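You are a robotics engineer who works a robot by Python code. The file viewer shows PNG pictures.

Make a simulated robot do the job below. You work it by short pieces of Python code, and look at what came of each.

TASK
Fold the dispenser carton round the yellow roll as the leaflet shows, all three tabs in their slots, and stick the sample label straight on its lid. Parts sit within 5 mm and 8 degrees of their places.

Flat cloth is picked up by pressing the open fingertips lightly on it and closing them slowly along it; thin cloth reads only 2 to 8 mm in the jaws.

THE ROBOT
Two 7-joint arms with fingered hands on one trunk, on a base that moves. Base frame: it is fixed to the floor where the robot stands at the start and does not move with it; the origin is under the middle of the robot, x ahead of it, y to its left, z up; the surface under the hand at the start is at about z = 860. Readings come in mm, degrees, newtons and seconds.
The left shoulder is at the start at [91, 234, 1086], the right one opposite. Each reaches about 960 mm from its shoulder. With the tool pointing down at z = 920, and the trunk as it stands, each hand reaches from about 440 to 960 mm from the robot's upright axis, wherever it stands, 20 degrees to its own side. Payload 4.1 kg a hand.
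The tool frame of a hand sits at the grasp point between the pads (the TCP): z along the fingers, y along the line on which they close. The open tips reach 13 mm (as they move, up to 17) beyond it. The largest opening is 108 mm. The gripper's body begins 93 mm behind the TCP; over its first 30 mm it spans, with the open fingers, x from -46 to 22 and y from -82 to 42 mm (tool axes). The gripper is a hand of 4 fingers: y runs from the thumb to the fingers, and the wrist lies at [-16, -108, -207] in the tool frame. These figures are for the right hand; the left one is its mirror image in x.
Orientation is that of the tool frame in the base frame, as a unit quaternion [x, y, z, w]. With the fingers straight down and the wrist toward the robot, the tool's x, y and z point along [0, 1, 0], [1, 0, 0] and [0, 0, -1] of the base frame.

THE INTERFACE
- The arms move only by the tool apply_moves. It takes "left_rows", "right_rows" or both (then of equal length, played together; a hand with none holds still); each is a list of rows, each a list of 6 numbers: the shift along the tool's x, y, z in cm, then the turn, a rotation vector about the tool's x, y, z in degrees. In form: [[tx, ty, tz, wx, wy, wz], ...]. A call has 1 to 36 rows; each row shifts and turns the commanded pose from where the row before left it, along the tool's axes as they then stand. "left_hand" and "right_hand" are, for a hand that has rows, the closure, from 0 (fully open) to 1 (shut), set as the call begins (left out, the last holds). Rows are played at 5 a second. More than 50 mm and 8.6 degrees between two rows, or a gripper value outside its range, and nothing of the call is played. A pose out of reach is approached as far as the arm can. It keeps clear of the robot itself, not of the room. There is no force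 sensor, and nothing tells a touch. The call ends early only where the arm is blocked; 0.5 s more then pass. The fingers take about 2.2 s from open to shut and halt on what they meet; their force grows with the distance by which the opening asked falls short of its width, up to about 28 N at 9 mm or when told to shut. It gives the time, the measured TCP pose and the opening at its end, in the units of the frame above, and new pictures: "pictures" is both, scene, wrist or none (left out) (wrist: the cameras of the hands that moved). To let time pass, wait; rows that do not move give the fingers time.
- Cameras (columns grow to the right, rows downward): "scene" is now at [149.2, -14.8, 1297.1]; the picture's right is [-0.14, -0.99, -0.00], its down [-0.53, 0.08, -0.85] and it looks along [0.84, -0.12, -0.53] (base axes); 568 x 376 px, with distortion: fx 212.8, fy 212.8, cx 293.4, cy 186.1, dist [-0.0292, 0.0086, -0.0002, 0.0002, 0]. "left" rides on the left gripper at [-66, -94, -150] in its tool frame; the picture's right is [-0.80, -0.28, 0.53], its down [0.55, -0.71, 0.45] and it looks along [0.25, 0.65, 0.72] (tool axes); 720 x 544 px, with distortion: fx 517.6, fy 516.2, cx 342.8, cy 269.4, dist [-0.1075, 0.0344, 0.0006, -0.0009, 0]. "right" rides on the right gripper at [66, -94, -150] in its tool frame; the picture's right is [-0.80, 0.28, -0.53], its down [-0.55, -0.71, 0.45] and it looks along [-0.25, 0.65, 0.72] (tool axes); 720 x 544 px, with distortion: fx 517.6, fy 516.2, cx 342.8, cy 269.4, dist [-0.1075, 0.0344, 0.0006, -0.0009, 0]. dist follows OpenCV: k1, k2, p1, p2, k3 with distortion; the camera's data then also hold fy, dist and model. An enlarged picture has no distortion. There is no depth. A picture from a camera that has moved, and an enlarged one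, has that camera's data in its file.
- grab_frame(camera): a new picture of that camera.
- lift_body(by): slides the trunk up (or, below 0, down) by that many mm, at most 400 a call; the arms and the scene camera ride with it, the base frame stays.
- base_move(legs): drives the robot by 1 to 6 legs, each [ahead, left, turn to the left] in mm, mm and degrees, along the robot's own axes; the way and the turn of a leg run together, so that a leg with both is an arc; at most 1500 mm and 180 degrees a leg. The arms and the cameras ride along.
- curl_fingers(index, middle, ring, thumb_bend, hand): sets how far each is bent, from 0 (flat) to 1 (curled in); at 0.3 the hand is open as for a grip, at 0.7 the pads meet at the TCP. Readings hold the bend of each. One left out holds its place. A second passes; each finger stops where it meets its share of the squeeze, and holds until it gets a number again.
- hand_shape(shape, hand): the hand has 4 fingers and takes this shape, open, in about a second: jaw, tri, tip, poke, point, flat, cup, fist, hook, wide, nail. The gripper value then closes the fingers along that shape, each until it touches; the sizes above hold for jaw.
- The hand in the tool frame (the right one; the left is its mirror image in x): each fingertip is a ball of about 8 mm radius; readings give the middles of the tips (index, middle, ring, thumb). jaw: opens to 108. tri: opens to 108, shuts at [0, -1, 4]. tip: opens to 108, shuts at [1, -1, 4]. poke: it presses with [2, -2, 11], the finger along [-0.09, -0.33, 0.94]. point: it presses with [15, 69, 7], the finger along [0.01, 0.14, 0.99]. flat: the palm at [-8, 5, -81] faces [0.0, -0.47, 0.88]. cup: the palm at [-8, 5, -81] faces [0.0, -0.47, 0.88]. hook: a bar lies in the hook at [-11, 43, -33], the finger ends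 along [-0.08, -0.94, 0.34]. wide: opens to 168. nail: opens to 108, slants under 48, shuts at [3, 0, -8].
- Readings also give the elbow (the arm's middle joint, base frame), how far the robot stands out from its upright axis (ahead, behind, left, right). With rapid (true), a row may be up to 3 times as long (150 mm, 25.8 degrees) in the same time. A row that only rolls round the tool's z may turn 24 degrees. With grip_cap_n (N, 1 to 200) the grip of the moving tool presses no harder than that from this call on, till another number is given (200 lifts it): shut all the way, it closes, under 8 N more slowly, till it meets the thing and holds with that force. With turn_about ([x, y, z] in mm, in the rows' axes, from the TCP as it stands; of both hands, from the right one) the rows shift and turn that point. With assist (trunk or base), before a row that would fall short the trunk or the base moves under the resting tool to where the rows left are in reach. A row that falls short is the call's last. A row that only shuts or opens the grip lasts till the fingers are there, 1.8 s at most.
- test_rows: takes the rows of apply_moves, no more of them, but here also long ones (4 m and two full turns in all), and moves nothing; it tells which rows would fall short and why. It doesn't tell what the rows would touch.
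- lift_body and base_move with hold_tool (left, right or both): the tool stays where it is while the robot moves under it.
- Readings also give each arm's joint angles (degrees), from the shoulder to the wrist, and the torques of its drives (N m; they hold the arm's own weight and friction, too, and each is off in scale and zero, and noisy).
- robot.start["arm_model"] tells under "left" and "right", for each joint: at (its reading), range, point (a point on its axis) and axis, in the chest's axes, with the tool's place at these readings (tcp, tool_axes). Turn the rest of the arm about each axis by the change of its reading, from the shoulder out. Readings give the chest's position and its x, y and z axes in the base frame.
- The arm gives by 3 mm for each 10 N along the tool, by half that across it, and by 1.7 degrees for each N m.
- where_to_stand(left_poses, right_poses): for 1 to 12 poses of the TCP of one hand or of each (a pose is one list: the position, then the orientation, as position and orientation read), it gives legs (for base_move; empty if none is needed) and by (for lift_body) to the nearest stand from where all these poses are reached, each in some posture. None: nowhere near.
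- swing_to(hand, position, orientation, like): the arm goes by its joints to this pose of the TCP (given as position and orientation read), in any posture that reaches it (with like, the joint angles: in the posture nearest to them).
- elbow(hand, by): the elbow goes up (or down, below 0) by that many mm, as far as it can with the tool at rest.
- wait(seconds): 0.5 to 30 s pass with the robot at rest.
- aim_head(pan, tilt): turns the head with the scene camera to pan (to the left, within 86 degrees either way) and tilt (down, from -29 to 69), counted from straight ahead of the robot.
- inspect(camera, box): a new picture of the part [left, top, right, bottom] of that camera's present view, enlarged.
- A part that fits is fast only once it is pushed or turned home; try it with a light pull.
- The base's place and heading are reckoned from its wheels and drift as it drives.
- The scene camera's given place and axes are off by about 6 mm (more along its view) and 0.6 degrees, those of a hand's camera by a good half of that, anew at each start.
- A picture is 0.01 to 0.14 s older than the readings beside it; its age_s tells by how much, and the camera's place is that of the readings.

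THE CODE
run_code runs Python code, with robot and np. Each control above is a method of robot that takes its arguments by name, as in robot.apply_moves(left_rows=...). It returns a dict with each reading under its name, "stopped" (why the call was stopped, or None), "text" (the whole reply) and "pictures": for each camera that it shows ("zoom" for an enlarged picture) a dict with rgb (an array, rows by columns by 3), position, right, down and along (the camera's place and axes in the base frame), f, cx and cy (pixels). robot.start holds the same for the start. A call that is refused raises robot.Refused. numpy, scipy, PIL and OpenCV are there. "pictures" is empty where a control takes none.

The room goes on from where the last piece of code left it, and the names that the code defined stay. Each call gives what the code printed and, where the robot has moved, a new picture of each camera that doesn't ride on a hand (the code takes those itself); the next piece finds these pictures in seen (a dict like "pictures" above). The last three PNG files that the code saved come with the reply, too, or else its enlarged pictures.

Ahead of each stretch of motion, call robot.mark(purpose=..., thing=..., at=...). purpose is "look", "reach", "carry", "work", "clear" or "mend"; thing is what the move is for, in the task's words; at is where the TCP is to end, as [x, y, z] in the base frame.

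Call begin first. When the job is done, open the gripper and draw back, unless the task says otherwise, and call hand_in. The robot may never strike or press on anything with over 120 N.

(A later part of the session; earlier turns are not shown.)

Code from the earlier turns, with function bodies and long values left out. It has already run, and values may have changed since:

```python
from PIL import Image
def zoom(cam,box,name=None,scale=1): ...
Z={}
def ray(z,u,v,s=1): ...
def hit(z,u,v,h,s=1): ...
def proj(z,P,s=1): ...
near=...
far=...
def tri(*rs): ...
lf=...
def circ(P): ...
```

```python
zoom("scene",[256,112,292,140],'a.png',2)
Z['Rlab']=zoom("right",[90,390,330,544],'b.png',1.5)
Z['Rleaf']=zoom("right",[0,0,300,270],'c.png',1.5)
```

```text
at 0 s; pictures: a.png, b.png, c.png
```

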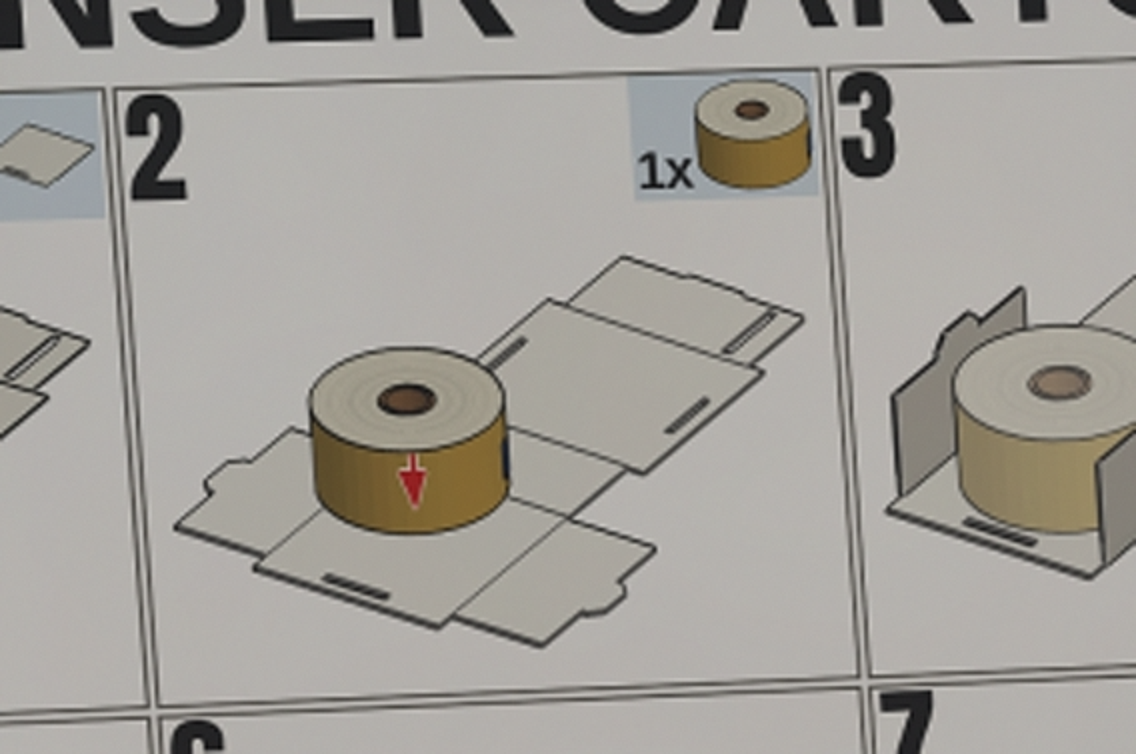

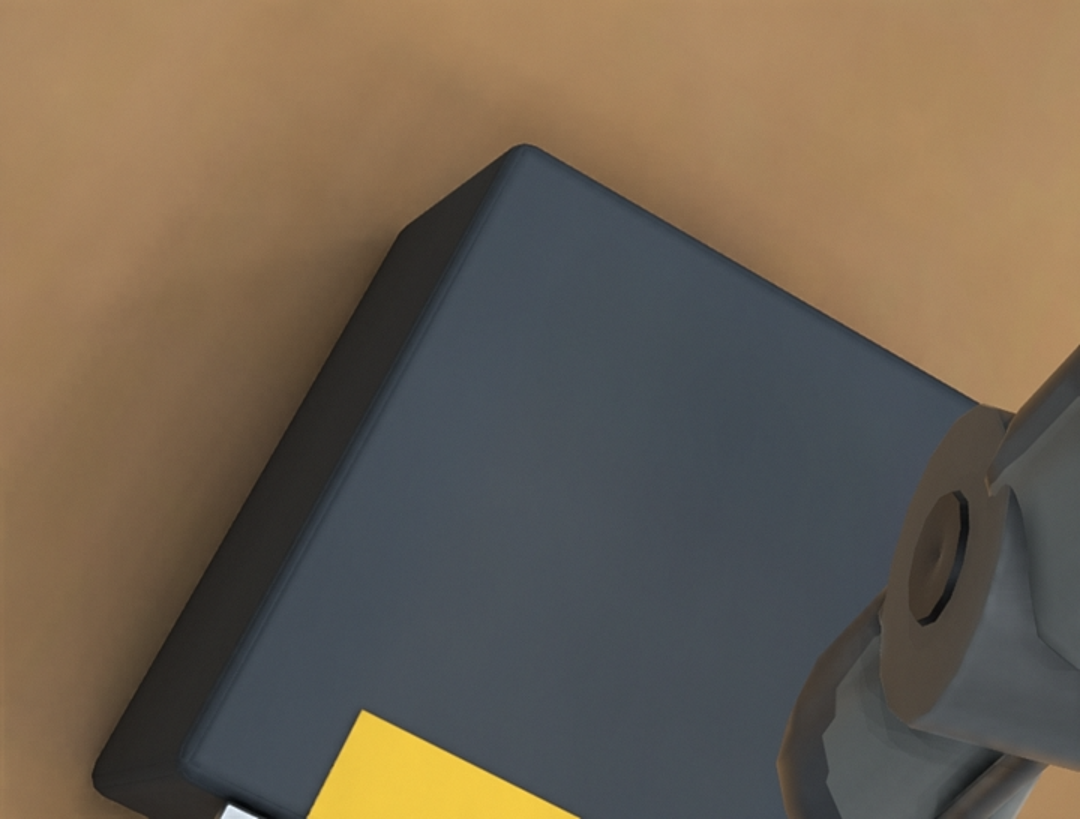

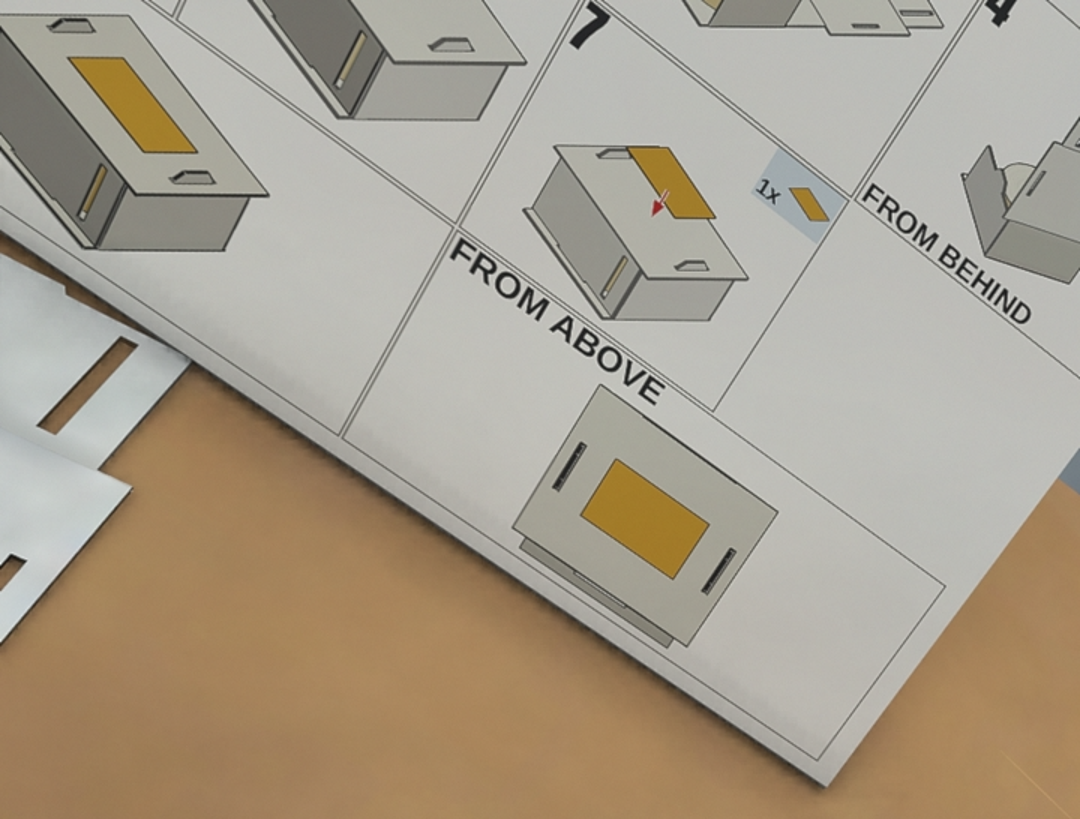

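```python
from scipy.spatial.transform import Rotation as Rot, Slerp
from PIL import ImageDraw
S0=robot.start
def pose(r,h): return np.array(r[h+'_position'],float),Rot.from_quat(r[h+'_orientation']).as_matrix()
def tips(r,h):
    p,R=pose(r,h); return p+np.array(r[h+'_fingertips'])@R.T
def show(z,name,s=2,balls=(),pts=(),lines=(),rad=8):
    im=Image.fromarray(z['rgb']); im=im.resize((int(im.width*s),int(im.height*s)),Image.BICUBIC); d=ImageDraw.Draw(im)
    for P in balls:
        u,v=proj(z,P,s)[0]; r=rad*z['f']*s/((np.array(P)-z['position'])@z['along']); d.ellipse([u-r,v-r,u+r,v+r],outline=(255,0,0)); d.ellipse([u-1,v-1,u+1,v+1],fill=(255,0,0))
    for P in pts:
        u,v=proj(z,P,s)[0]; d.ellipse([u-2,v-2,u+2,v+2],outline=(0,0,255))
    for Ln in lines:
        q=proj(z,Ln,s); d.line([tuple(x) for x in q],fill=(255,0,0))
    im.save(name)
Z['rh2']=zoom("scene",[380,85,440,130]); Z['lh2']=zoom("scene",[160,125,215,170])
show(Z['rh2'],'a.png',2,tips(S0,'right'));show(Z['lh2'],'b.png',2,tips(S0,'left'));show(Z['lf'],'c.png',1.5,tips(S0,'left'))
print(proj(Z['rh2'],tips(S0,'right'),2),proj(Z['lh2'],tips(S0,'left'),2),proj(Z['lf'],tips(S0,'left'),1.5))
```

```text
[[179.4 403.4]
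 [287.2 399.5]
 [407.8 369.4]
 [823.8 602.9]] [[799.1 237. ]
 [682.1 237.1]
 [552.4 223.7]
 [468.2 547.9]] [[ 775.3  465.4]
 [ 584.1  578.9]
 [ 378.9  699.7]
 [1146.2 2275.7]]
at 0 s; pictures: a.png, b.png, c.png
```

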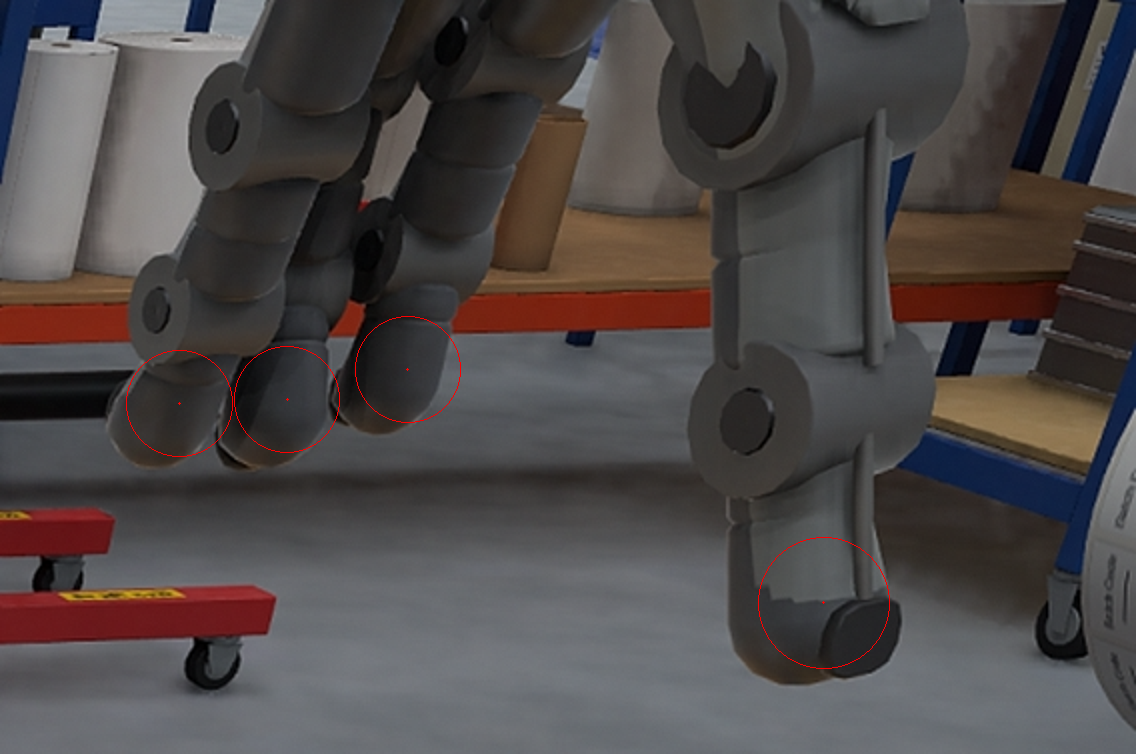

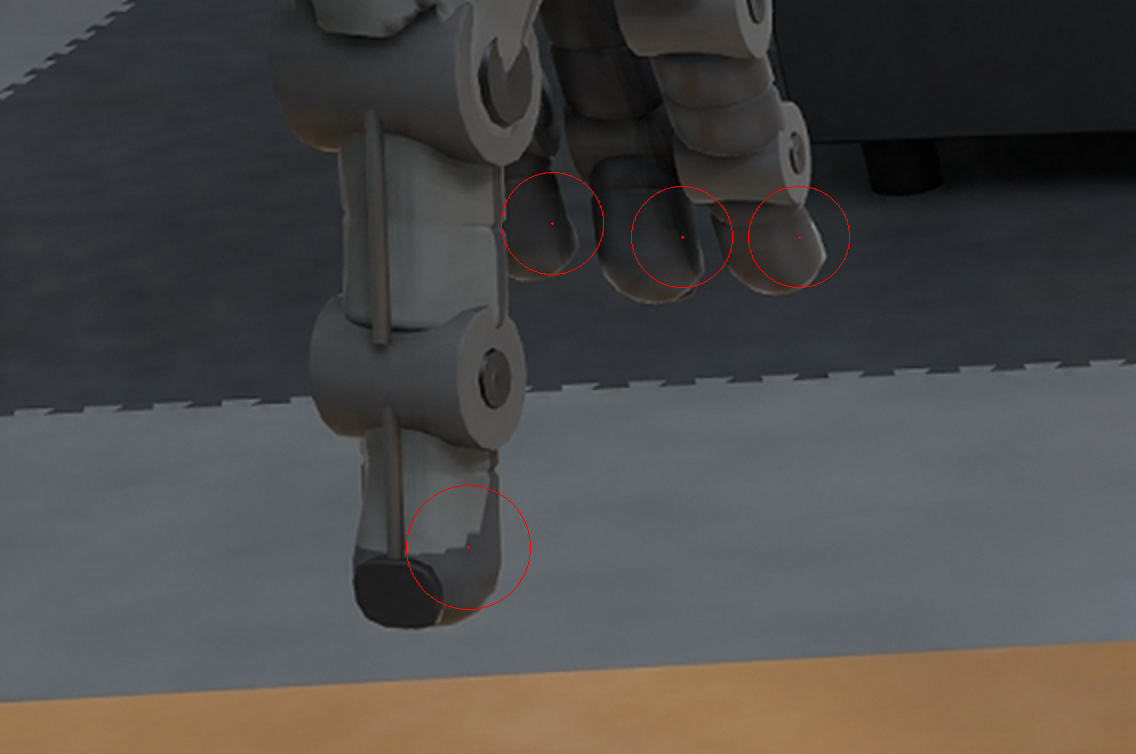

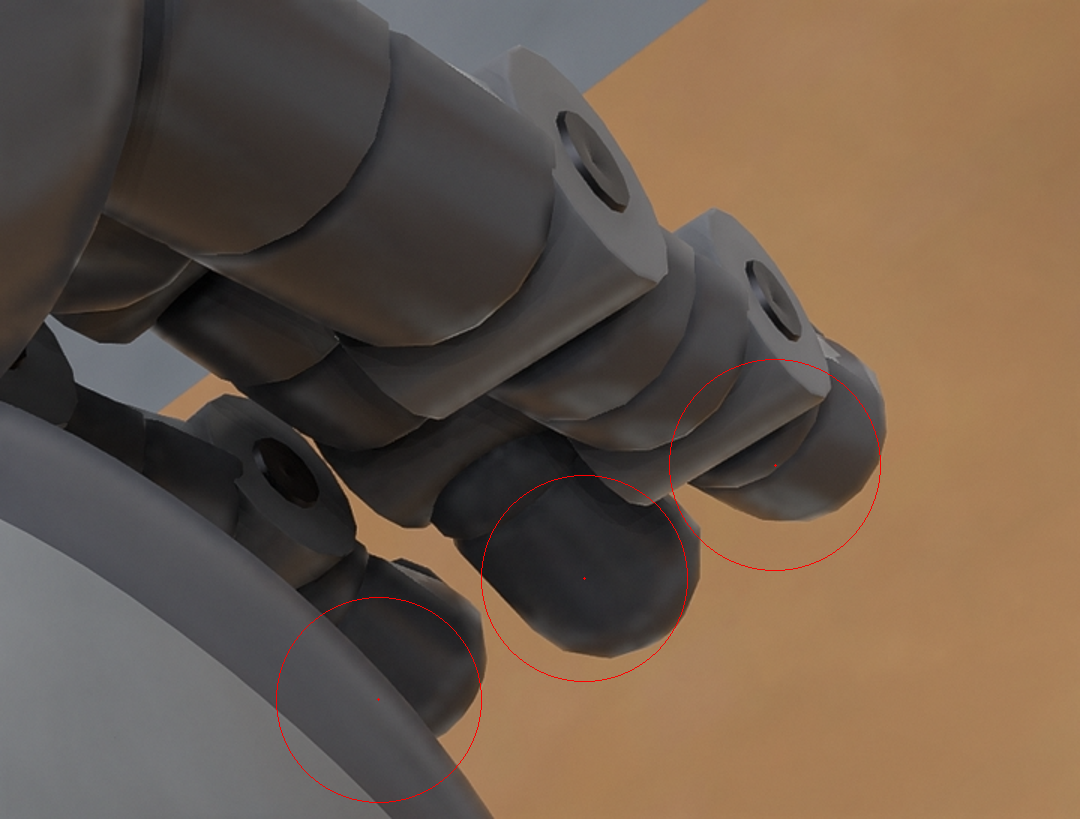

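```python
from scipy.optimize import least_squares
for k,c in {'near':'scene','far':'scene','rolls':'scene','yroll':'scene','rh2':'scene','lh2':'scene','Lfar':'left','Lroll':'left','lf':'left','Rlab':'right','Rleaf':'right'}.items(): Z[k]['cam']=c
CAL={c:np.zeros(6) for c in ('scene','left','right')}
def corr(z,cal=None):
    c=(cal or CAL)[z['cam']]; A=np.stack([z['right'],z['down'],z['along']],1).astype(float)
    U,_,Vt=np.linalg.svd(A);A=U@Vt
    B=A@Rot.from_rotvec(np.radians(c[3:])).as_matrix()
    o=dict(z);o['position']=np.array(z['position'])+A@c[:3];o['right'],o['down'],o['along']=B.T;return o
def zoom(cam,box,name=None,scale=1):
    z=robot.inspect(camera=cam,box=box)['pictures']['zoom'];z['cam']=cam
    if name:
        im=Image.fromarray(z['rgb'])
        if scale!=1: im=im.resize((int(im.width*scale),int(im.height*scale)),Image.BICUBIC)
        im.save(name)
    return z
def grab(cam,name=None,scale=1):
    z=robot.grab_frame(camera=cam)['pictures'][cam];z['cam']=cam
    if name:
        im=Image.fromarray(z['rgb'])
        if scale!=1: im=im.resize((int(im.width*scale),int(im.height*scale)),Image.BICUBIC)
        im.save(name)
    return z
OBS=[] # (pic,id,u,v,scale,sigma_mm)
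for k,p in near.items(): OBS.append(('near',{'backL':'bkL'}.get(k,k),*p,2,0.4))
for k,p in far.items():
    if not k.startswith('lf'): OBS.append(('far',k,*p,2,0.4))
for k,p in lf.items(): OBS.append(('Lfar',k,*p,1.5,0.4))
for k,p in {'lidFR':(132,488),'frNR':(98,469),'frFR':(191,361),'sr2':(27,560),'sr1':(9,555),'t4':(66,294),'t3':(64,285)}.items(): OBS.append(('Rleaf',k,*p,1.5,0.5))
OBS+= [('Lroll','X_roll',408,379,1.5,0.5),('yroll','X_roll',536,262,2,0.5)]
FIX={}
nomR=np.array([[9,61,4],[-10,62,4],[-28,62,0],[-7,-61,2]],float);nomL=nomR*[-1,1,1]
for h,nom in (('left',nomL),('right',nomR)):
    p,Rm=pose(S0,h);t=(np.array(S0[h+'_fingertips'])+nom)/2
    for i in range(4): FIX[f'{h}{i}']=p+Rm@t[i]
OBS+=[('rh2','right0',165,413,2,1),('rh2','right1',273,416,2,1),('rh2','right2',390,382,2,1),('rh2','right3',800,617,2,1.2),
('lh2','left0',774,245,2,1),('lh2','left1',653,252,2,1),('lh2','left2',528,232,2,1),('lh2','left3',433,563,2,1.2),
('lf','left0',783,420,1.5,1),('lf','left1',597,555,1.5,1),('lf','left2',388,655,1.5,1)]
PTS={}
def BA(zprior=(862.5,3)):
    ids=sorted({o[1] for o in OBS if o[1] not in FIX})
    pics=sorted({tuple(np.round(Z[o[0]]['position'],1))+(Z[o[0]]['cam'],) for o in OBS},key=str)
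    x0=[*CAL['scene'],*CAL['left'],*CAL['right'],zprior[0]]+[0]*(6*len(pics));idx={}
    for k in ids:
        o=[q for q in OBS if q[1]==k][0]
        P=PTS.get(k,hit(Z[o[0]],o[2],o[3],900 if k.startswith('X_') else 862,o[4]))
        idx[k]=len(x0);x0+=list(P[:3 if k.startswith('X_') else 2])
    loc=[];
    for o in OBS:
        z=Z[o[0]];_,d=ray(z,o[2],o[3],o[4]);A=np.stack([z['right'],z['down'],z['along']],1)
        loc.append((np.linalg.solve(A,d),pics.index(tuple(np.round(z['position'],1))+(z['cam'],))))
    def pt(x,k):
        if k in FIX: return FIX[k]
        i=idx[k];return x[i:i+3] if k.startswith('X_') else np.array([x[i],x[i+1],x[18]])
    def res(x):
        cal={'scene':x[:6],'left':x[6:12],'right':x[12:18]};out=[];C={}
        for o,(dl,j) in zip(OBS,loc):
            if j not in C: 
                C[j]=corr(Z[o[0]],{Z[o[0]]['cam']:cal[Z[o[0]]['cam']]+x[19+6*j:25+6*j]})
            z=C[j];P=pt(x,o[1])-z['position'];c=np.array([P@z['right'],P@z['down'],P@z['along']])
            out+=list((c[:2]-dl[:2]/dl[2]*c[2])/o[5])
        out+=list(x[:6]/[3.5,3.5,6,.4,.4,.4])+list(x[6:12]/[2,2,3,.25,.25,.25])+list(x[12:18]/[2,2,3,.25,.25,.25])+[(x[18]-zprior[0])/zprior[1]]
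        out+=list(x[19:19+6*len(pics)]/np.tile([.3,.3,.3,.06,.06,.06],len(pics)))
        return np.array(out)
    s=least_squares(res,np.array(x0,float),loss='soft_l1',f_scale=2);x=s.x
    CAL.update({'scene':x[:6],'left':x[6:12],'right':x[12:18]})
    for k in ids: PTS[k]=np.array(pt(x,k))
    cov=np.linalg.pinv(s.jac.T@s.jac);r=s.fun[:2*len(OBS)].reshape(-1,2)
    print('z',round(x[18],2),'+-',round(cov[18,18]**.5,2),'rms',round(float(np.sqrt((r**2).mean())),2),{k:np.round(v,2).tolist() for k,v in CAL.items()})
    print('bad',[(o[0],o[1],np.round(q*o[5],1).tolist()) for o,q in zip(OBS,r) if np.abs(q).max()>2.2])
    return x[18]
ZT=BA()
for k in ['X_roll','baseFL','baseFR','baseBL','baseBR','LsF','LsB','RsF','RsB','lidNL','lidNR','lidFL','lidFR','frFL','frFR']: print(k,PTS[k])
```

```text
z 861.35 +- 1.64 rms 0.3 {'scene': [0.25, 0.2, 2.48, 0.26, 0.28, -0.0], 'left': [-0.16, 2.32, -1.1, -0.1, -0.08, -0.02], 'right': [-0.96, 1.43, 1.14, -0.12, -0.12, -0.3]}
bad []
X_roll [705.7 250.9 913.2]
baseFL [456.1   8.4 861.4]
baseFR [ 476.9 -112.5  861.4]
baseBL [587.2  31.4 861.4]
baseBR [608.  -90.2 861.4]
LsF [459.   69.9 861.4]
LsB [575.   90.1 861.4]
RsF [ 500.6 -169.6  861.4]
RsB [ 616.5 -149.4  861.4]
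lidNL [645.8  52.7 861.4]
lidNR [669.4 -89.6 861.4]
lidFL [767.6  74.1 861.4]
lidFR [792.3 -68.  861.4]
frFL [828.8  73.5 861.4]
frFR [848.3 -47.2 861.4]
at 0 s; pictures: none, as the robot has not moved
```

```python
from scipy.interpolate import PchipInterpolator, CubicSpline
def Rd(yaw,pitch=0,roll=0):
    # yaw: heading of tool y; pitch>0 leans tool z toward +y(tool) ; roll about tool y
    a=np.radians(yaw);y=np.array([np.cos(a),np.sin(a),0]);z=np.array([0,0,-1.]);x=np.cross(y,z)
    return np.stack([x,y,z],1)@Rot.from_euler('x',-pitch,degrees=True).as_matrix()@Rot.from_euler('y',roll,degrees=True).as_matrix()
CMD={h:(pose(S0,h)[0],Rd(0)) for h in ('left','right')}
LAST=S0
def rows_from(start,poses):
    p,Rm=start;out=[]
    for q,Q in poses:
        out.append([*(Rm.T@(np.array(q)-p)/10),*np.degrees(Rot.from_matrix(Rm.T@Q).as_rotvec())]);p,Rm=np.array(q,float),Q
    return [[float(v) for v in r] for r in out]
def plan(start,wps,n=None,step=35,ang=7,ease=True):
    P=np.array([start[0]]+[w[0] for w in wps],float);Rs=[start[1]]+[w[1] for w in wps]
    seg=[max(np.linalg.norm(P[i+1]-P[i])/step,np.degrees(Rot.from_matrix(Rs[i].T@Rs[i+1]).magnitude())/ang,1e-3) for i in range(len(wps))]
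    t=np.r_[0,np.cumsum(seg)];f=PchipInterpolator(t,P) if len(wps)>1 else (lambda s:P[0]+(P[1]-P[0])*s/t[-1]);sl=Slerp(t,Rot.from_matrix(np.array(Rs)))
    N=n or max(1,int(np.ceil(t[-1]*(1.2 if ease else 1))))
    while True:
        s=np.arange(1,N+1)/N
        if ease and N>3: s=0.6*s+0.4*(3*s**2-2*s**3)
        out=[(np.array(f(min(x*t[-1],t[-1]))),sl(min(x*t[-1],t[-1])).as_matrix()) for x in s]
        r=np.array(rows_from(start,out))
        if np.linalg.norm(r[:,:3],axis=1).max()<4.9 and np.linalg.norm(r[:,3:],axis=1).max()<8.4: return out
        N+=1
def report(r,hs=('left','right')):
    print('t',r['time_s'],'stopped',r['stopped'])
    for h in hs:
        p,Rm=pose(r,h);print(h,p,'err',p-CMD[h][0],'rot',np.degrees(Rot.from_matrix(CMD[h][1].T@Rm).as_rotvec()),'open',r[h+'_opening'],'q',np.round(r[h+'_joint angles']).astype(int).tolist(),'elbow',np.round(r[h+'_elbow']).tolist())
def play(left=None,right=None,lh=None,rh=None,**kw):
    global LAST
    n=max(len(left or []),len(right or []));D={'left':left,'right':right};hs=[h for h in D if D[h]]
    for h in hs: D[h]=list(D[h])+[D[h][-1]]*(n-len(D[h]))
    for i in range(0,n,36):
        a={h+'_rows':rows_from(CMD[h],D[h][i:i+36]) for h in hs}
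        if i==0:
            if lh is not None:a['left_hand']=lh
            if rh is not None:a['right_hand']=rh
        r=robot.apply_moves(**a,**kw);LAST=r
        for h in hs: CMD[h]=(np.array(D[h][i:i+36][-1][0],float),D[h][i:i+36][-1][1])
        if r['stopped']: print(r['text']);break
    report(r,hs);return r
def go(left=None,right=None,lh=None,rh=None,step=35,ang=7,n=None,ease=True,**kw):
    D={'left':left,'right':right};N=n or max(len(plan(CMD[h],w,None,step,ang,ease)) for h,w in D.items() if w)
    Pn={h:plan(CMD[h],w,N,step,ang,ease) for h,w in D.items() if w}
    return play(Pn.get('left'),Pn.get('right'),lh,rh,**kw)
def test(left=None,right=None):
    a={h+'_rows':rows_from(CMD[h],w) for h,w in (('left',left),('right',right)) if w}
    t=robot.test_rows(**a)['text'];print(t[:900])
def at(P,Rm,off): return (np.array(P,float)-Rm@np.array(off,float),Rm)
for h in (908,912):print(h,circ([hit(corr(Z['yroll']),*p,h,2) for p in [(201,350),(240,245),(400,145),(660,97),(800,130),(852,195),(800,305),(600,405),(378,452),(260,425)]]),
     circ([hit(corr(Z['Lroll']),*p,h,1.5) for p in [(235,165),(350,80),(445,60),(540,80),(640,150),(700,260),(712,400),(690,520),(630,630)]]))
print(circ([hit(corr(Z['yroll']),*p,859,2) for p in [(320,630),(380,672),(468,686),(600,668),(760,612),(870,530),(914,440)]]))
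test(left=[at((706,251,980),Rd(-10),(8,0,0)),at((706,251,890),Rd(-10),(8,0,0)),at((706,251,960),Rd(-10),(8,0,0)),at((537,-39,930),Rd(-35),(8,0,0)),at((537,-39,890),Rd(-35),(8,0,0)),((500,110,875),Rd(-80))])
test(right=[((540,-200,875),Rd(100))])
```

```text
908 (array([714.6, 256. ]), np.float64(55.31966471605397)) (array([707.4, 253.5]), np.float64(55.79480451257883))
912 (array([708.8, 253.2]), np.float64(54.748778060490125)) (array([705.7, 251.6]), np.float64(55.15741684439709))
(array([706. , 251.2]), np.float64(54.276480387756735))
every row is in reach
left fingertips at the last pose, as now bent (base frame): [[499.0, 48.0, 872.0], [518.0, 51.0, 872.0], [536.0, 54.0, 876.0], [494.0, 171.0, 874.0]]
right hand would fall short: row 1 (row 1: joint 7 at its end (1 is at the shoulder); short by 240.0 mm and 71.0 degrees; another posture of the arm reaches the last pose; with assist the robot looks for a place from which the rows are in reach)
right fingertips at the last pose, as now bent (base frame): [[520.0, -142.0, 872.0], [538.0, -138.0, 872.0], [556.0, -134.0, 876.0], [557.0, -259.0, 874.0]]
at 0 s; pictures: scene
```

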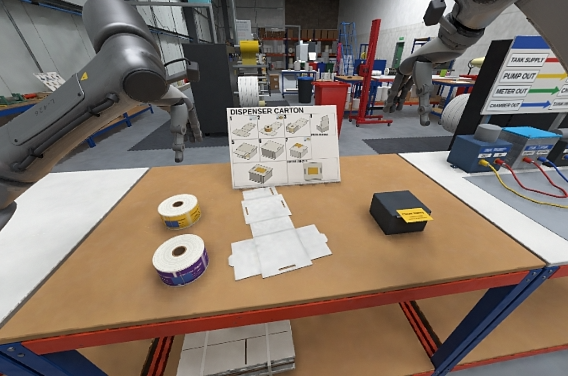

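```python
ROLL=np.array([706.3,251.5])
Rg=Rd(-10)
pre=at((*ROLL,960),Rg,(8,0,0))
robot.mark(purpose="reach",thing="yellow roll",at=pre[0].tolist())
r=robot.hand_shape(shape="wide",hand="left");print(r['left_fingertips'],r['left_opening'],r['left_bend'])
r=go(left=[pre],lh=0.15)
print(r['left_fingertips'],r['left_bend'])
Z['L1']=grab('left','a.png',1.5)
Z['s1']=zoom('scene',[120,120,260,240]);show(corr(Z['s1']),'b.png',2,tips(r,'left'))
```

```text
[[-8.9, 91.7, -19.0], [10.6, 88.8, -17.1], [27.9, 87.6, -18.0], [9.7, -89.9, -15.9]] 165.3 [0.12, 0.15, 0.13, 0.0]
t 3.4 stopped None
left [701.9 244.4 960.7] err [-3.   0.8  0.7] rot [ 0.1 -0.2 -0.2] open 143.1 q [64, 60, -43, 110, 62, -82, 48] elbow [366.0, 502.0, 1043.0]
[[-9.0, 78.6, -8.0], [10.1, 78.6, -5.8], [28.2, 79.1, -10.2], [10.4, -78.9, -6.5]] [0.21, 0.22, 0.19, 0.0]
at 3 s; pictures: scene, a.png, b.png
```

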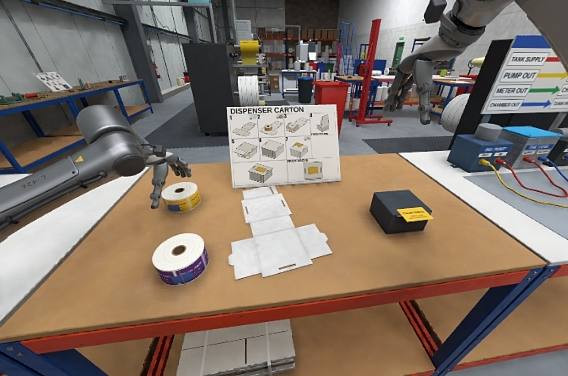

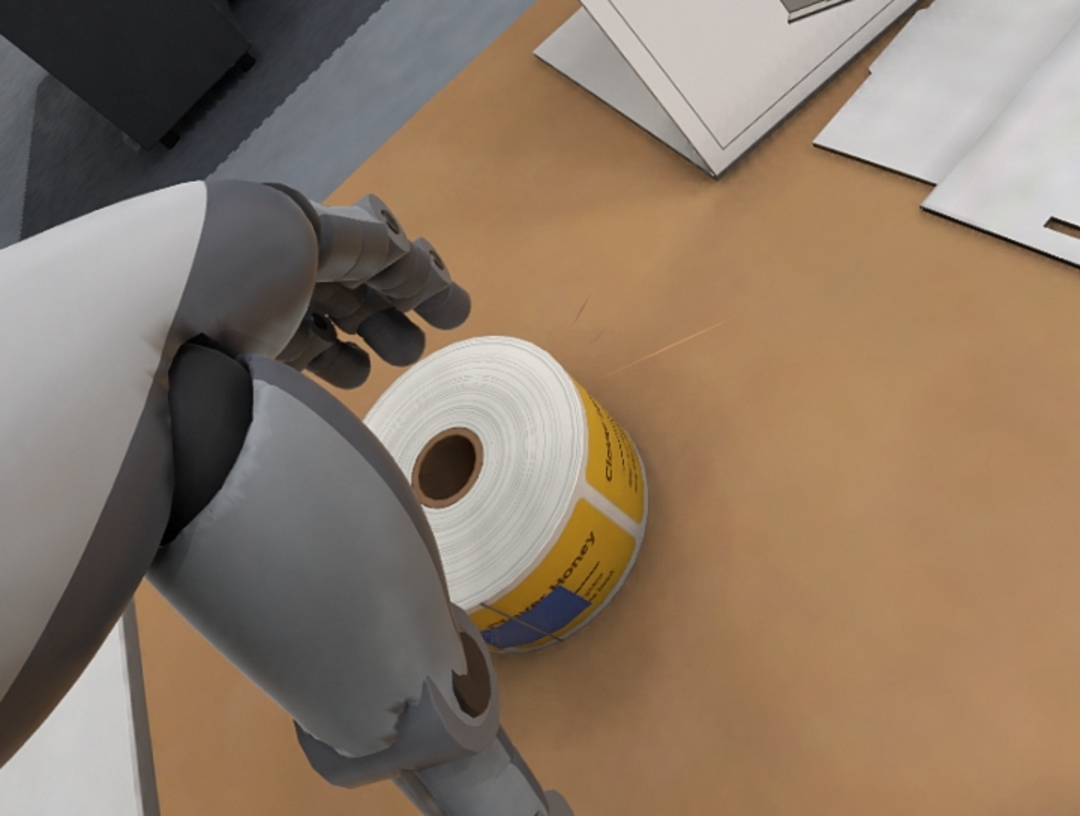

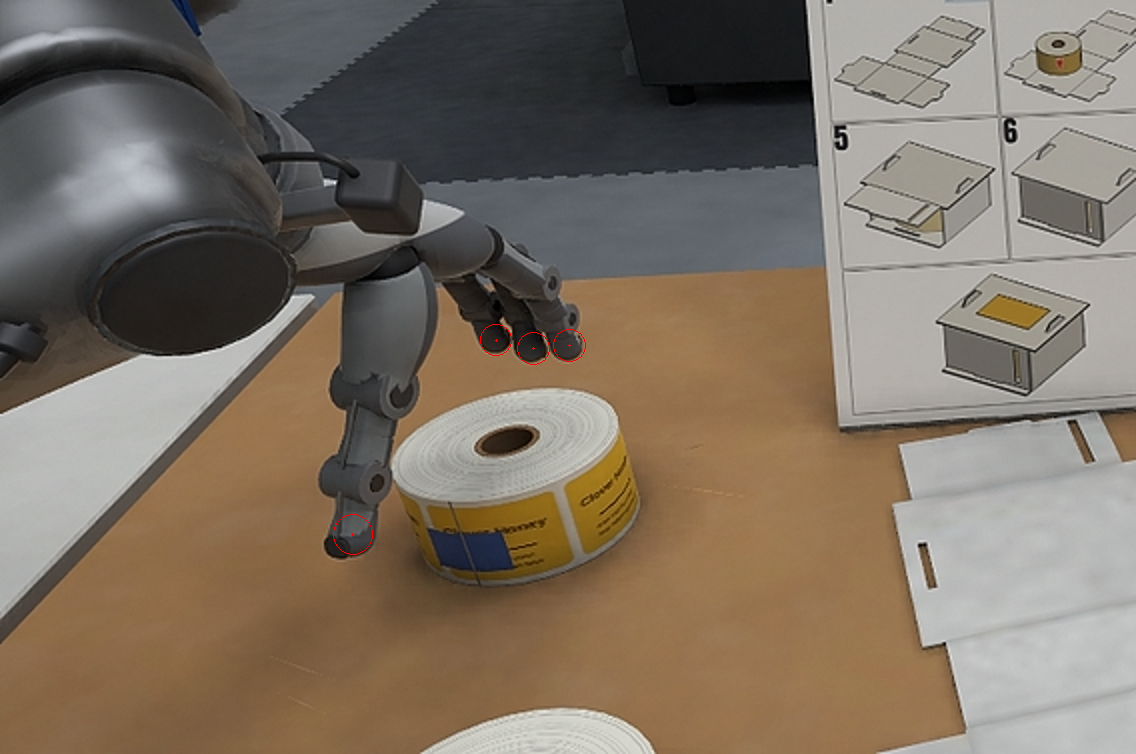

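```python
Z['L1a']=zoom('left',[520,0,720,190],'a.png',1.5)
Z['L1b']=zoom('left',[230,210,450,450],'b.png',1.5)
print(r['chest position'],r['robot x, y, heading'],Z['s1']['position'])
print(r['text'])
```

```text
[4.0, -1.1, 1065.0] [2.4, 2.2, -0.2] [ 149.1  -14.2 1294.3]
time_s: 3.4
left_position: [701.9, 244.4, 960.7]
left_orientation: [0.765, 0.644, -0.002, 0.0]
left_opening: 143.1
left_shape: wide
left_bend: [0.21, 0.22, 0.19, 0.0]
left_fingertips: [[-9.0, 78.6, -8.0], [10.1, 78.6, -5.8], [28.2, 79.1, -10.2], [10.4, -78.9, -6.5]]
left_joint angles: [63.6, 59.8, -43.3, 109.7, 61.5, -82.5, 48.0]
left_joint torques: [18.68, 9.83, 14.06, 0.26, -1.6, 0.35, 0.3]
left_elbow: [365.8, 502.0, 1043.4]
right_position: [593.7, -331.6, 1183.9]
right_orientation: [0.707, 0.708, 0.0, -0.001]
right_opening: 107.8
right_shape: jaw
right_bend: [0.3, 0.3, 0.3, 0.3]
right_fingertips: [[8.4, 61.7, 4.1], [-9.5, 62.3, 4.2], [-27.7, 61.6, 0.2], [-7.0, -61.2, 1.9]]
right_joint angles: [82.9, 74.9, -29.9, 88.6, -100.4, 103.3, -150.9]
right_joint torques: [20.72, 7.73, 6.85, -0.81, 0.37, -0.52, 0.46]
right_elbow: [313.2, -538.2, 1175.1]
left joints allow a turn about the tool's z of: [130.0, -170.0]
trunk travel left (down, up): [-575.0, 365.0]
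robot x, y, heading: [2.4, 2.2, -0.2]
stands out: [799.0, 289.0, 580.0, 614.0]
chest position: [4.0, -1.1, 1065.0]
chest axes: [[1.0, 0.0, -0.0043], [0.0, 1.0, 0.0004], [0.0043, -0.0004, 1.0]]
head pan, tilt: [-8.3, 32.0]
at 3 s; pictures: a.png, b.png
```

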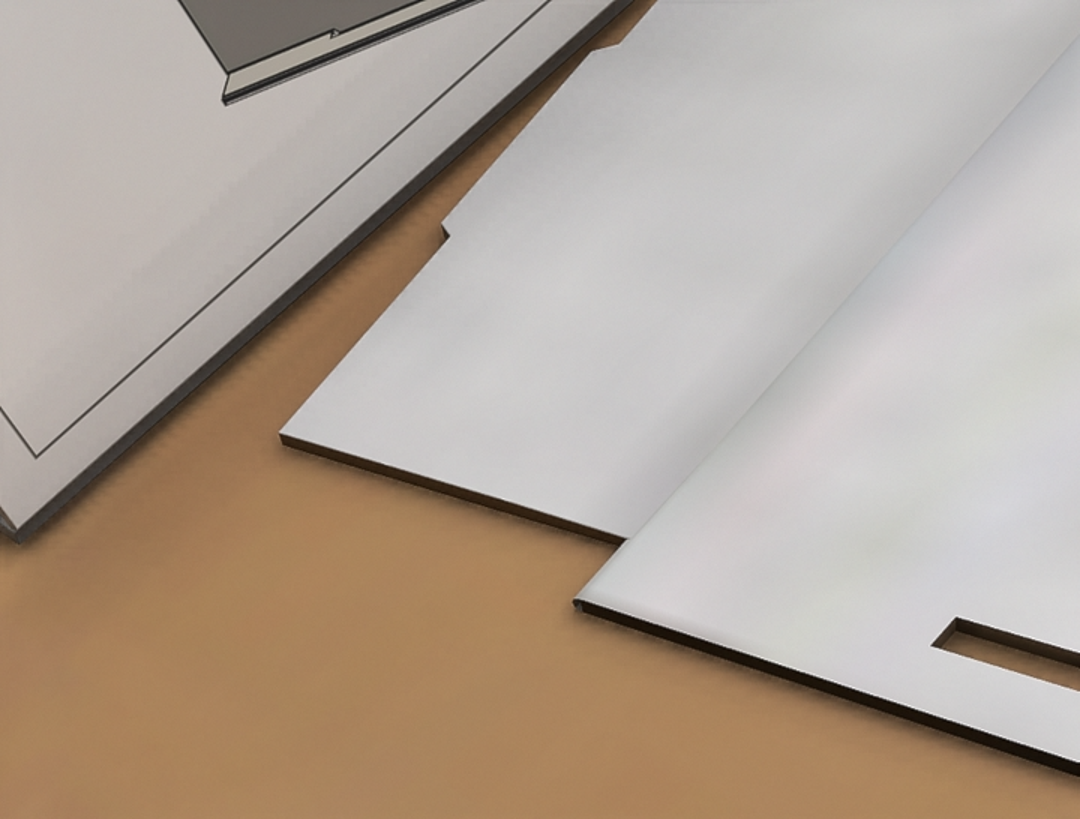

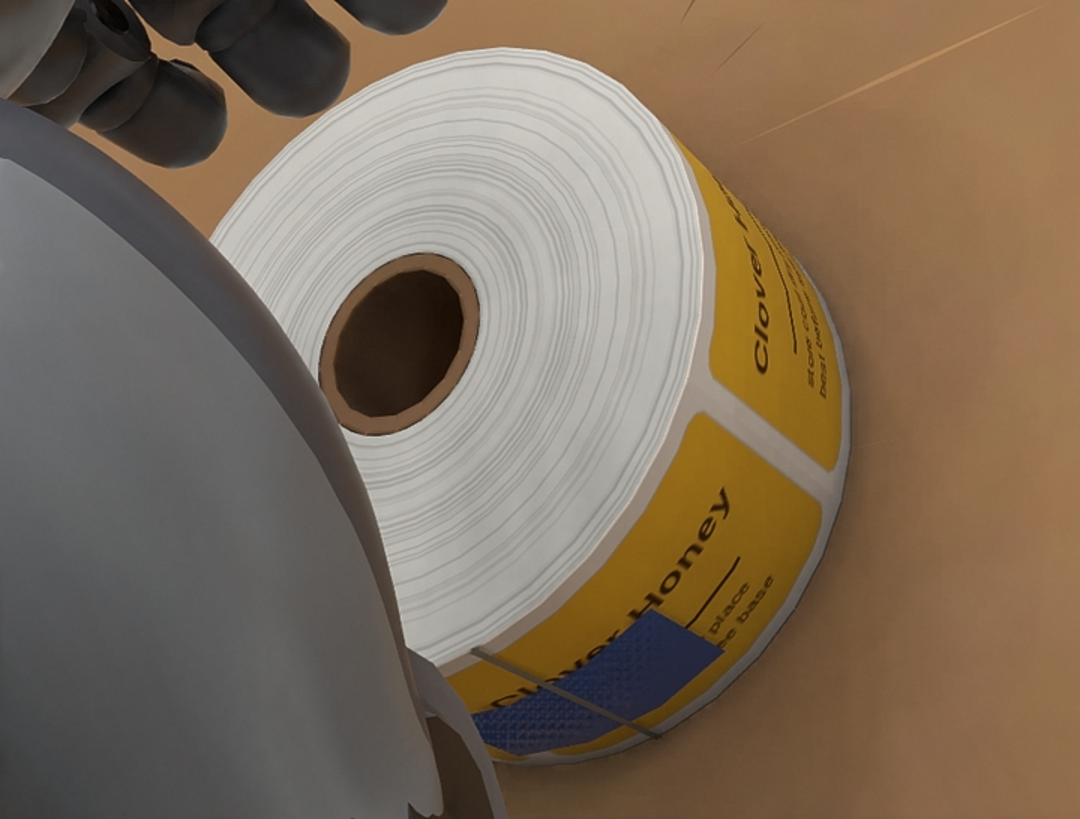

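```python
for k,p in {'frFL':(279,433),'lidFL':(574,601),'frNL':(628,540),'t1':(450,235),'t2':(441,223),'t3':(592,52),'t4':(620,43),'sl1':(931,645),'sl2':(957,617)}.items(): OBS.append(('L1a',k,*p,1.5,0.3))
OBS+=[('L1b','X_roll',400,343,1.5,0.4),('L1b','X_seam',472,650,1.5,0.4),('yroll','X_seam',378,453,2,0.4),('L1b','X_seamb',660,738,1.5,0.4),('yroll','X_seamb',468,686,2,0.4)]
ZT=BA()
for k in ['X_roll','X_seam','X_seamb','baseFL','baseFR','baseBL','baseBR','LsF','LsB','RsF','RsB','lidNL','lidNR','lidFL','lidFR','frFL','frFR']: print(k,PTS[k])
z=corr(Z['L1a']);P=hit(z,279,433,ZT,1.5);print(proj(z,[P,P-[0,0,2],P-[0,0,3]],1.5))
```

```text
z 871.99 +- 1.96 rms 8.68 {'scene': [-6.79, 10.83, 6.26, 1.4, 0.86, 0.05], 'left': [6.09, 3.56, -18.36, -0.01, -1.35, -0.01], 'right': [-0.8, 2.8, -5.75, -0.17, -0.12, 0.03]}
bad [('far', 'lidFL', [-1.7, -0.1]), ('far', 'frFL', [-1.4, -0.2]), ('far', 'frNL', [-0.9, -0.1]), ('far', 't1', [-1.0, -0.1]), ('far', 't2', [-1.0, -0.4]), ('Lroll', 'X_roll', [-2.1, -0.3]), ('yroll', 'X_roll', [0.4, -50.0]), ('L1b', 'X_roll', [28.1, 5.3]), ('L1b', 'X_seam', [-0.7, 1.2]), ('yroll', 'X_seam', [2.1, -0.1]), ('L1b', 'X_seamb', [-0.7, 1.7]), ('yroll', 'X_seamb', [2.8, -0.2])]
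X_roll [ 662.7  211.2 1004.6]
X_seam [794.8 329.4 811.4]
X_seamb [777.  318.9 759.3]
baseFL [451.6   9.  872. ]
baseFR [ 471.4 -107.9  872. ]
baseBL [580.3  30.2 872. ]
baseBR [600.7 -88.  872. ]
LsF [454.6  68.1 872. ]
LsB [568.4  87.  872. ]
RsF [ 494.6 -163.6  872. ]
RsB [ 609.1 -145.8  872. ]
lidNL [638.   50.3 872. ]
lidNR [661.7 -88.2 872. ]
lidFL [760.  72. 872.]
lidFR [784.8 -69.1 872. ]
frFL [822.   71.2 872. ]
frFR [841.  -48.7 872. ]
[[279.  433. ]
 [282.3 441.6]
 [283.9 445.9]]
at 3 s; pictures: none, as the robot has not moved
```

```python
OBS=[o for o in OBS if not (o[0]=='L1b' or o[1] in('X_seam','X_seamb'))]
PTS={}
ZT=BA()
Z['y2']=zoom('scene',[152,174,212,220],'a.png',2)
print(hit(corr(Z['L1b']),400,343,912,1.5),hit(corr(Z['s1']),506,440,912,2),tri(ray(corr(Z['L1b']),400,343,1.5),ray(corr(Z['s1']),506,440,2)))
Z['s1full']=grab('scene','b.png',2)
Image.fromarray(S0['pictures']['scene']['rgb']).resize((1136,752),Image.BICUBIC).save('c.png')
```

```text
z 863.76 +- 1.32 rms 0.33 {'scene': [-1.4, 0.65, 3.06, 0.33, 0.41, 0.06], 'left': [0.16, 3.57, -1.78, -0.04, -0.02, 0.07], 'right': [-1.53, 1.39, 0.4, -0.18, -0.18, -0.24]}
bad []
[783.1 266.6 912. ] [785.  269.2 912. ] (array([779. , 265.8, 915.9]), [0.7, 0.7])
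at 3 s; pictures: a.png, b.png, c.png
```

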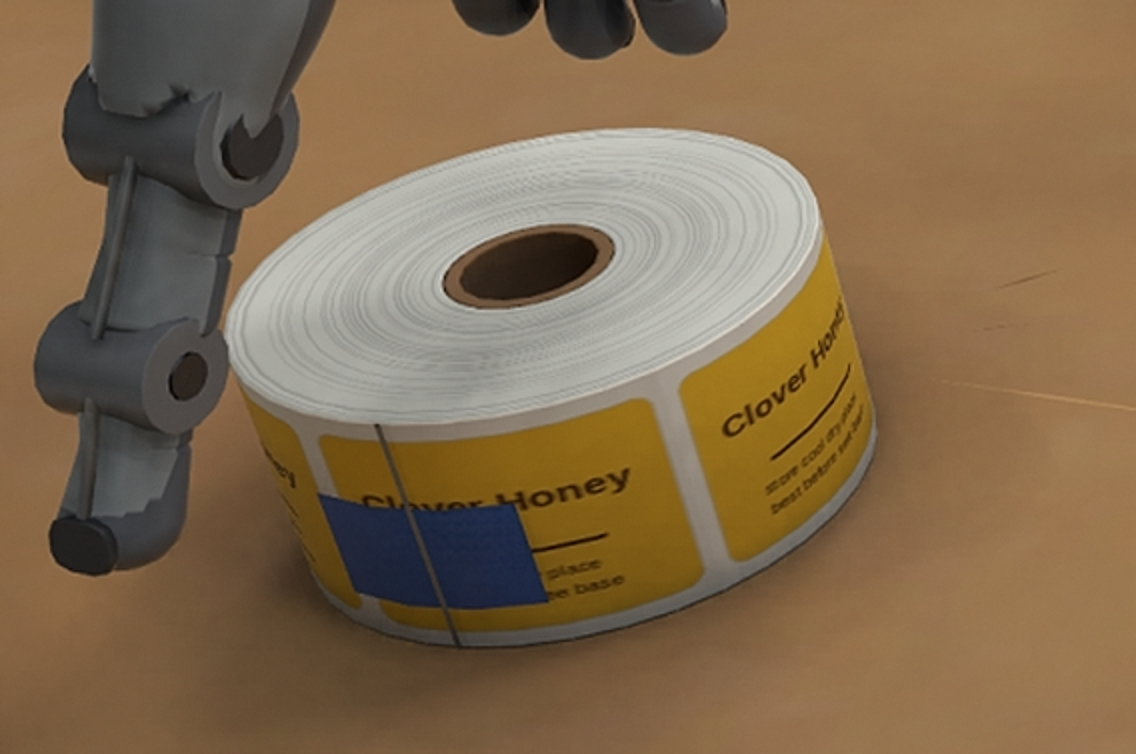

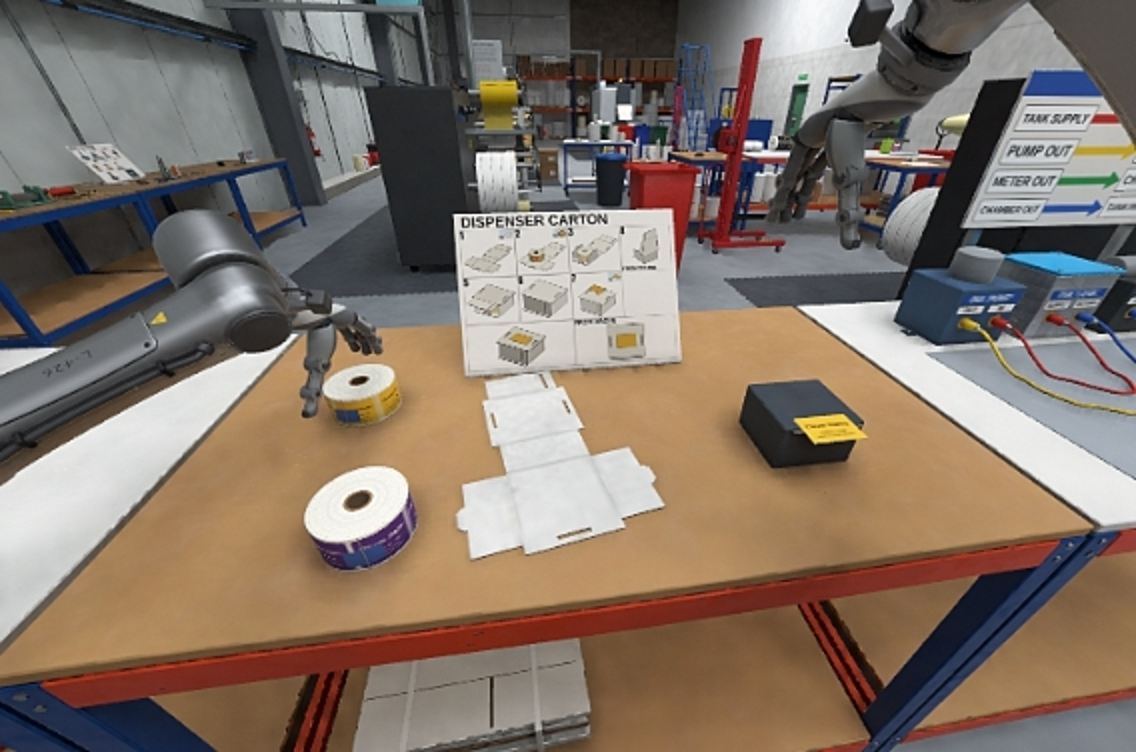

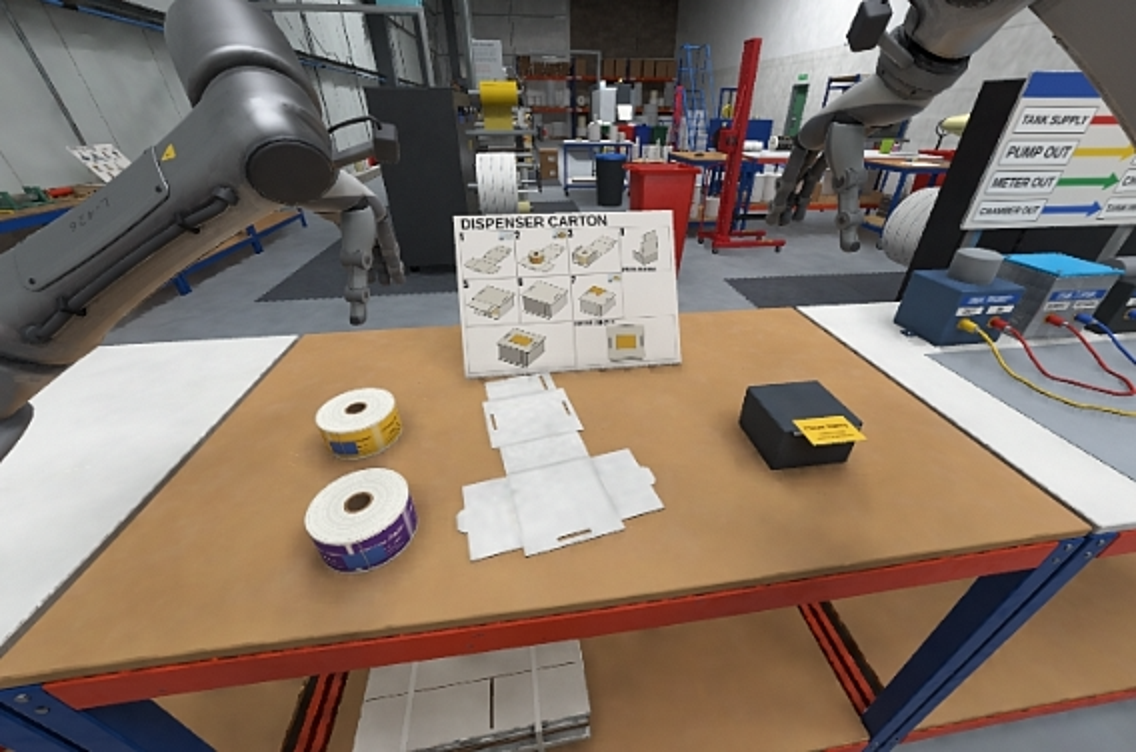

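```python
OBS+=[('L1b','X_roll2',400,343,1.5,0.4),('L1b','X_seam',472,650,1.5,0.4),('y2','X_seam',378,425,2,0.4),('L1b','X_seamb',660,738,1.5,0.4),('y2','X_seamb',459,646,2,0.4),('y2','X_roll2',528,266,2,0.4)]
ZT=BA(); print(PTS['X_roll2'],PTS['X_seam'],PTS['X_seamb'])
ROLL=PTS['X_roll2'][:2]
pre=at((ROLL[0]+1.5,ROLL[1],935),Rg,(8,0,0))
robot.mark(purpose="reach",thing="yellow roll",at=pre[0].tolist())
r=go(left=[(pre[0]+[-25,-5,16],Rg),pre],step=25)
Z['L2']=grab('left','a.png',1.5)
Z['s2']=zoom('scene',[140,140,230,220]);show(corr(Z['s2']),'b.png',2,tips(r,'left'),pts=[PTS['X_roll2']])
```

```text
z 863.71 +- 1.32 rms 0.32 {'scene': [-1.42, 0.63, 3.09, 0.35, 0.41, 0.08], 'left': [0.15, 3.64, -1.65, -0.03, -0.01, 0.05], 'right': [-1.51, 1.37, 0.44, -0.17, -0.18, -0.23]}
bad []
[778.2 265.5 916.1] [727.1 278.1 914.6] [725.7 277.6 862.6]
t 4.7 stopped None
left [777.1 257.1 935.7] err [-1.2 -0.5  0.7] rot [ 0.5 -0.4 -0.2] open 143.1 q [66, 53, -46, 92, 60, -77, 38] elbow [393.0, 465.0, 1034.0]
at 5 s; pictures: scene, a.png, b.png
```

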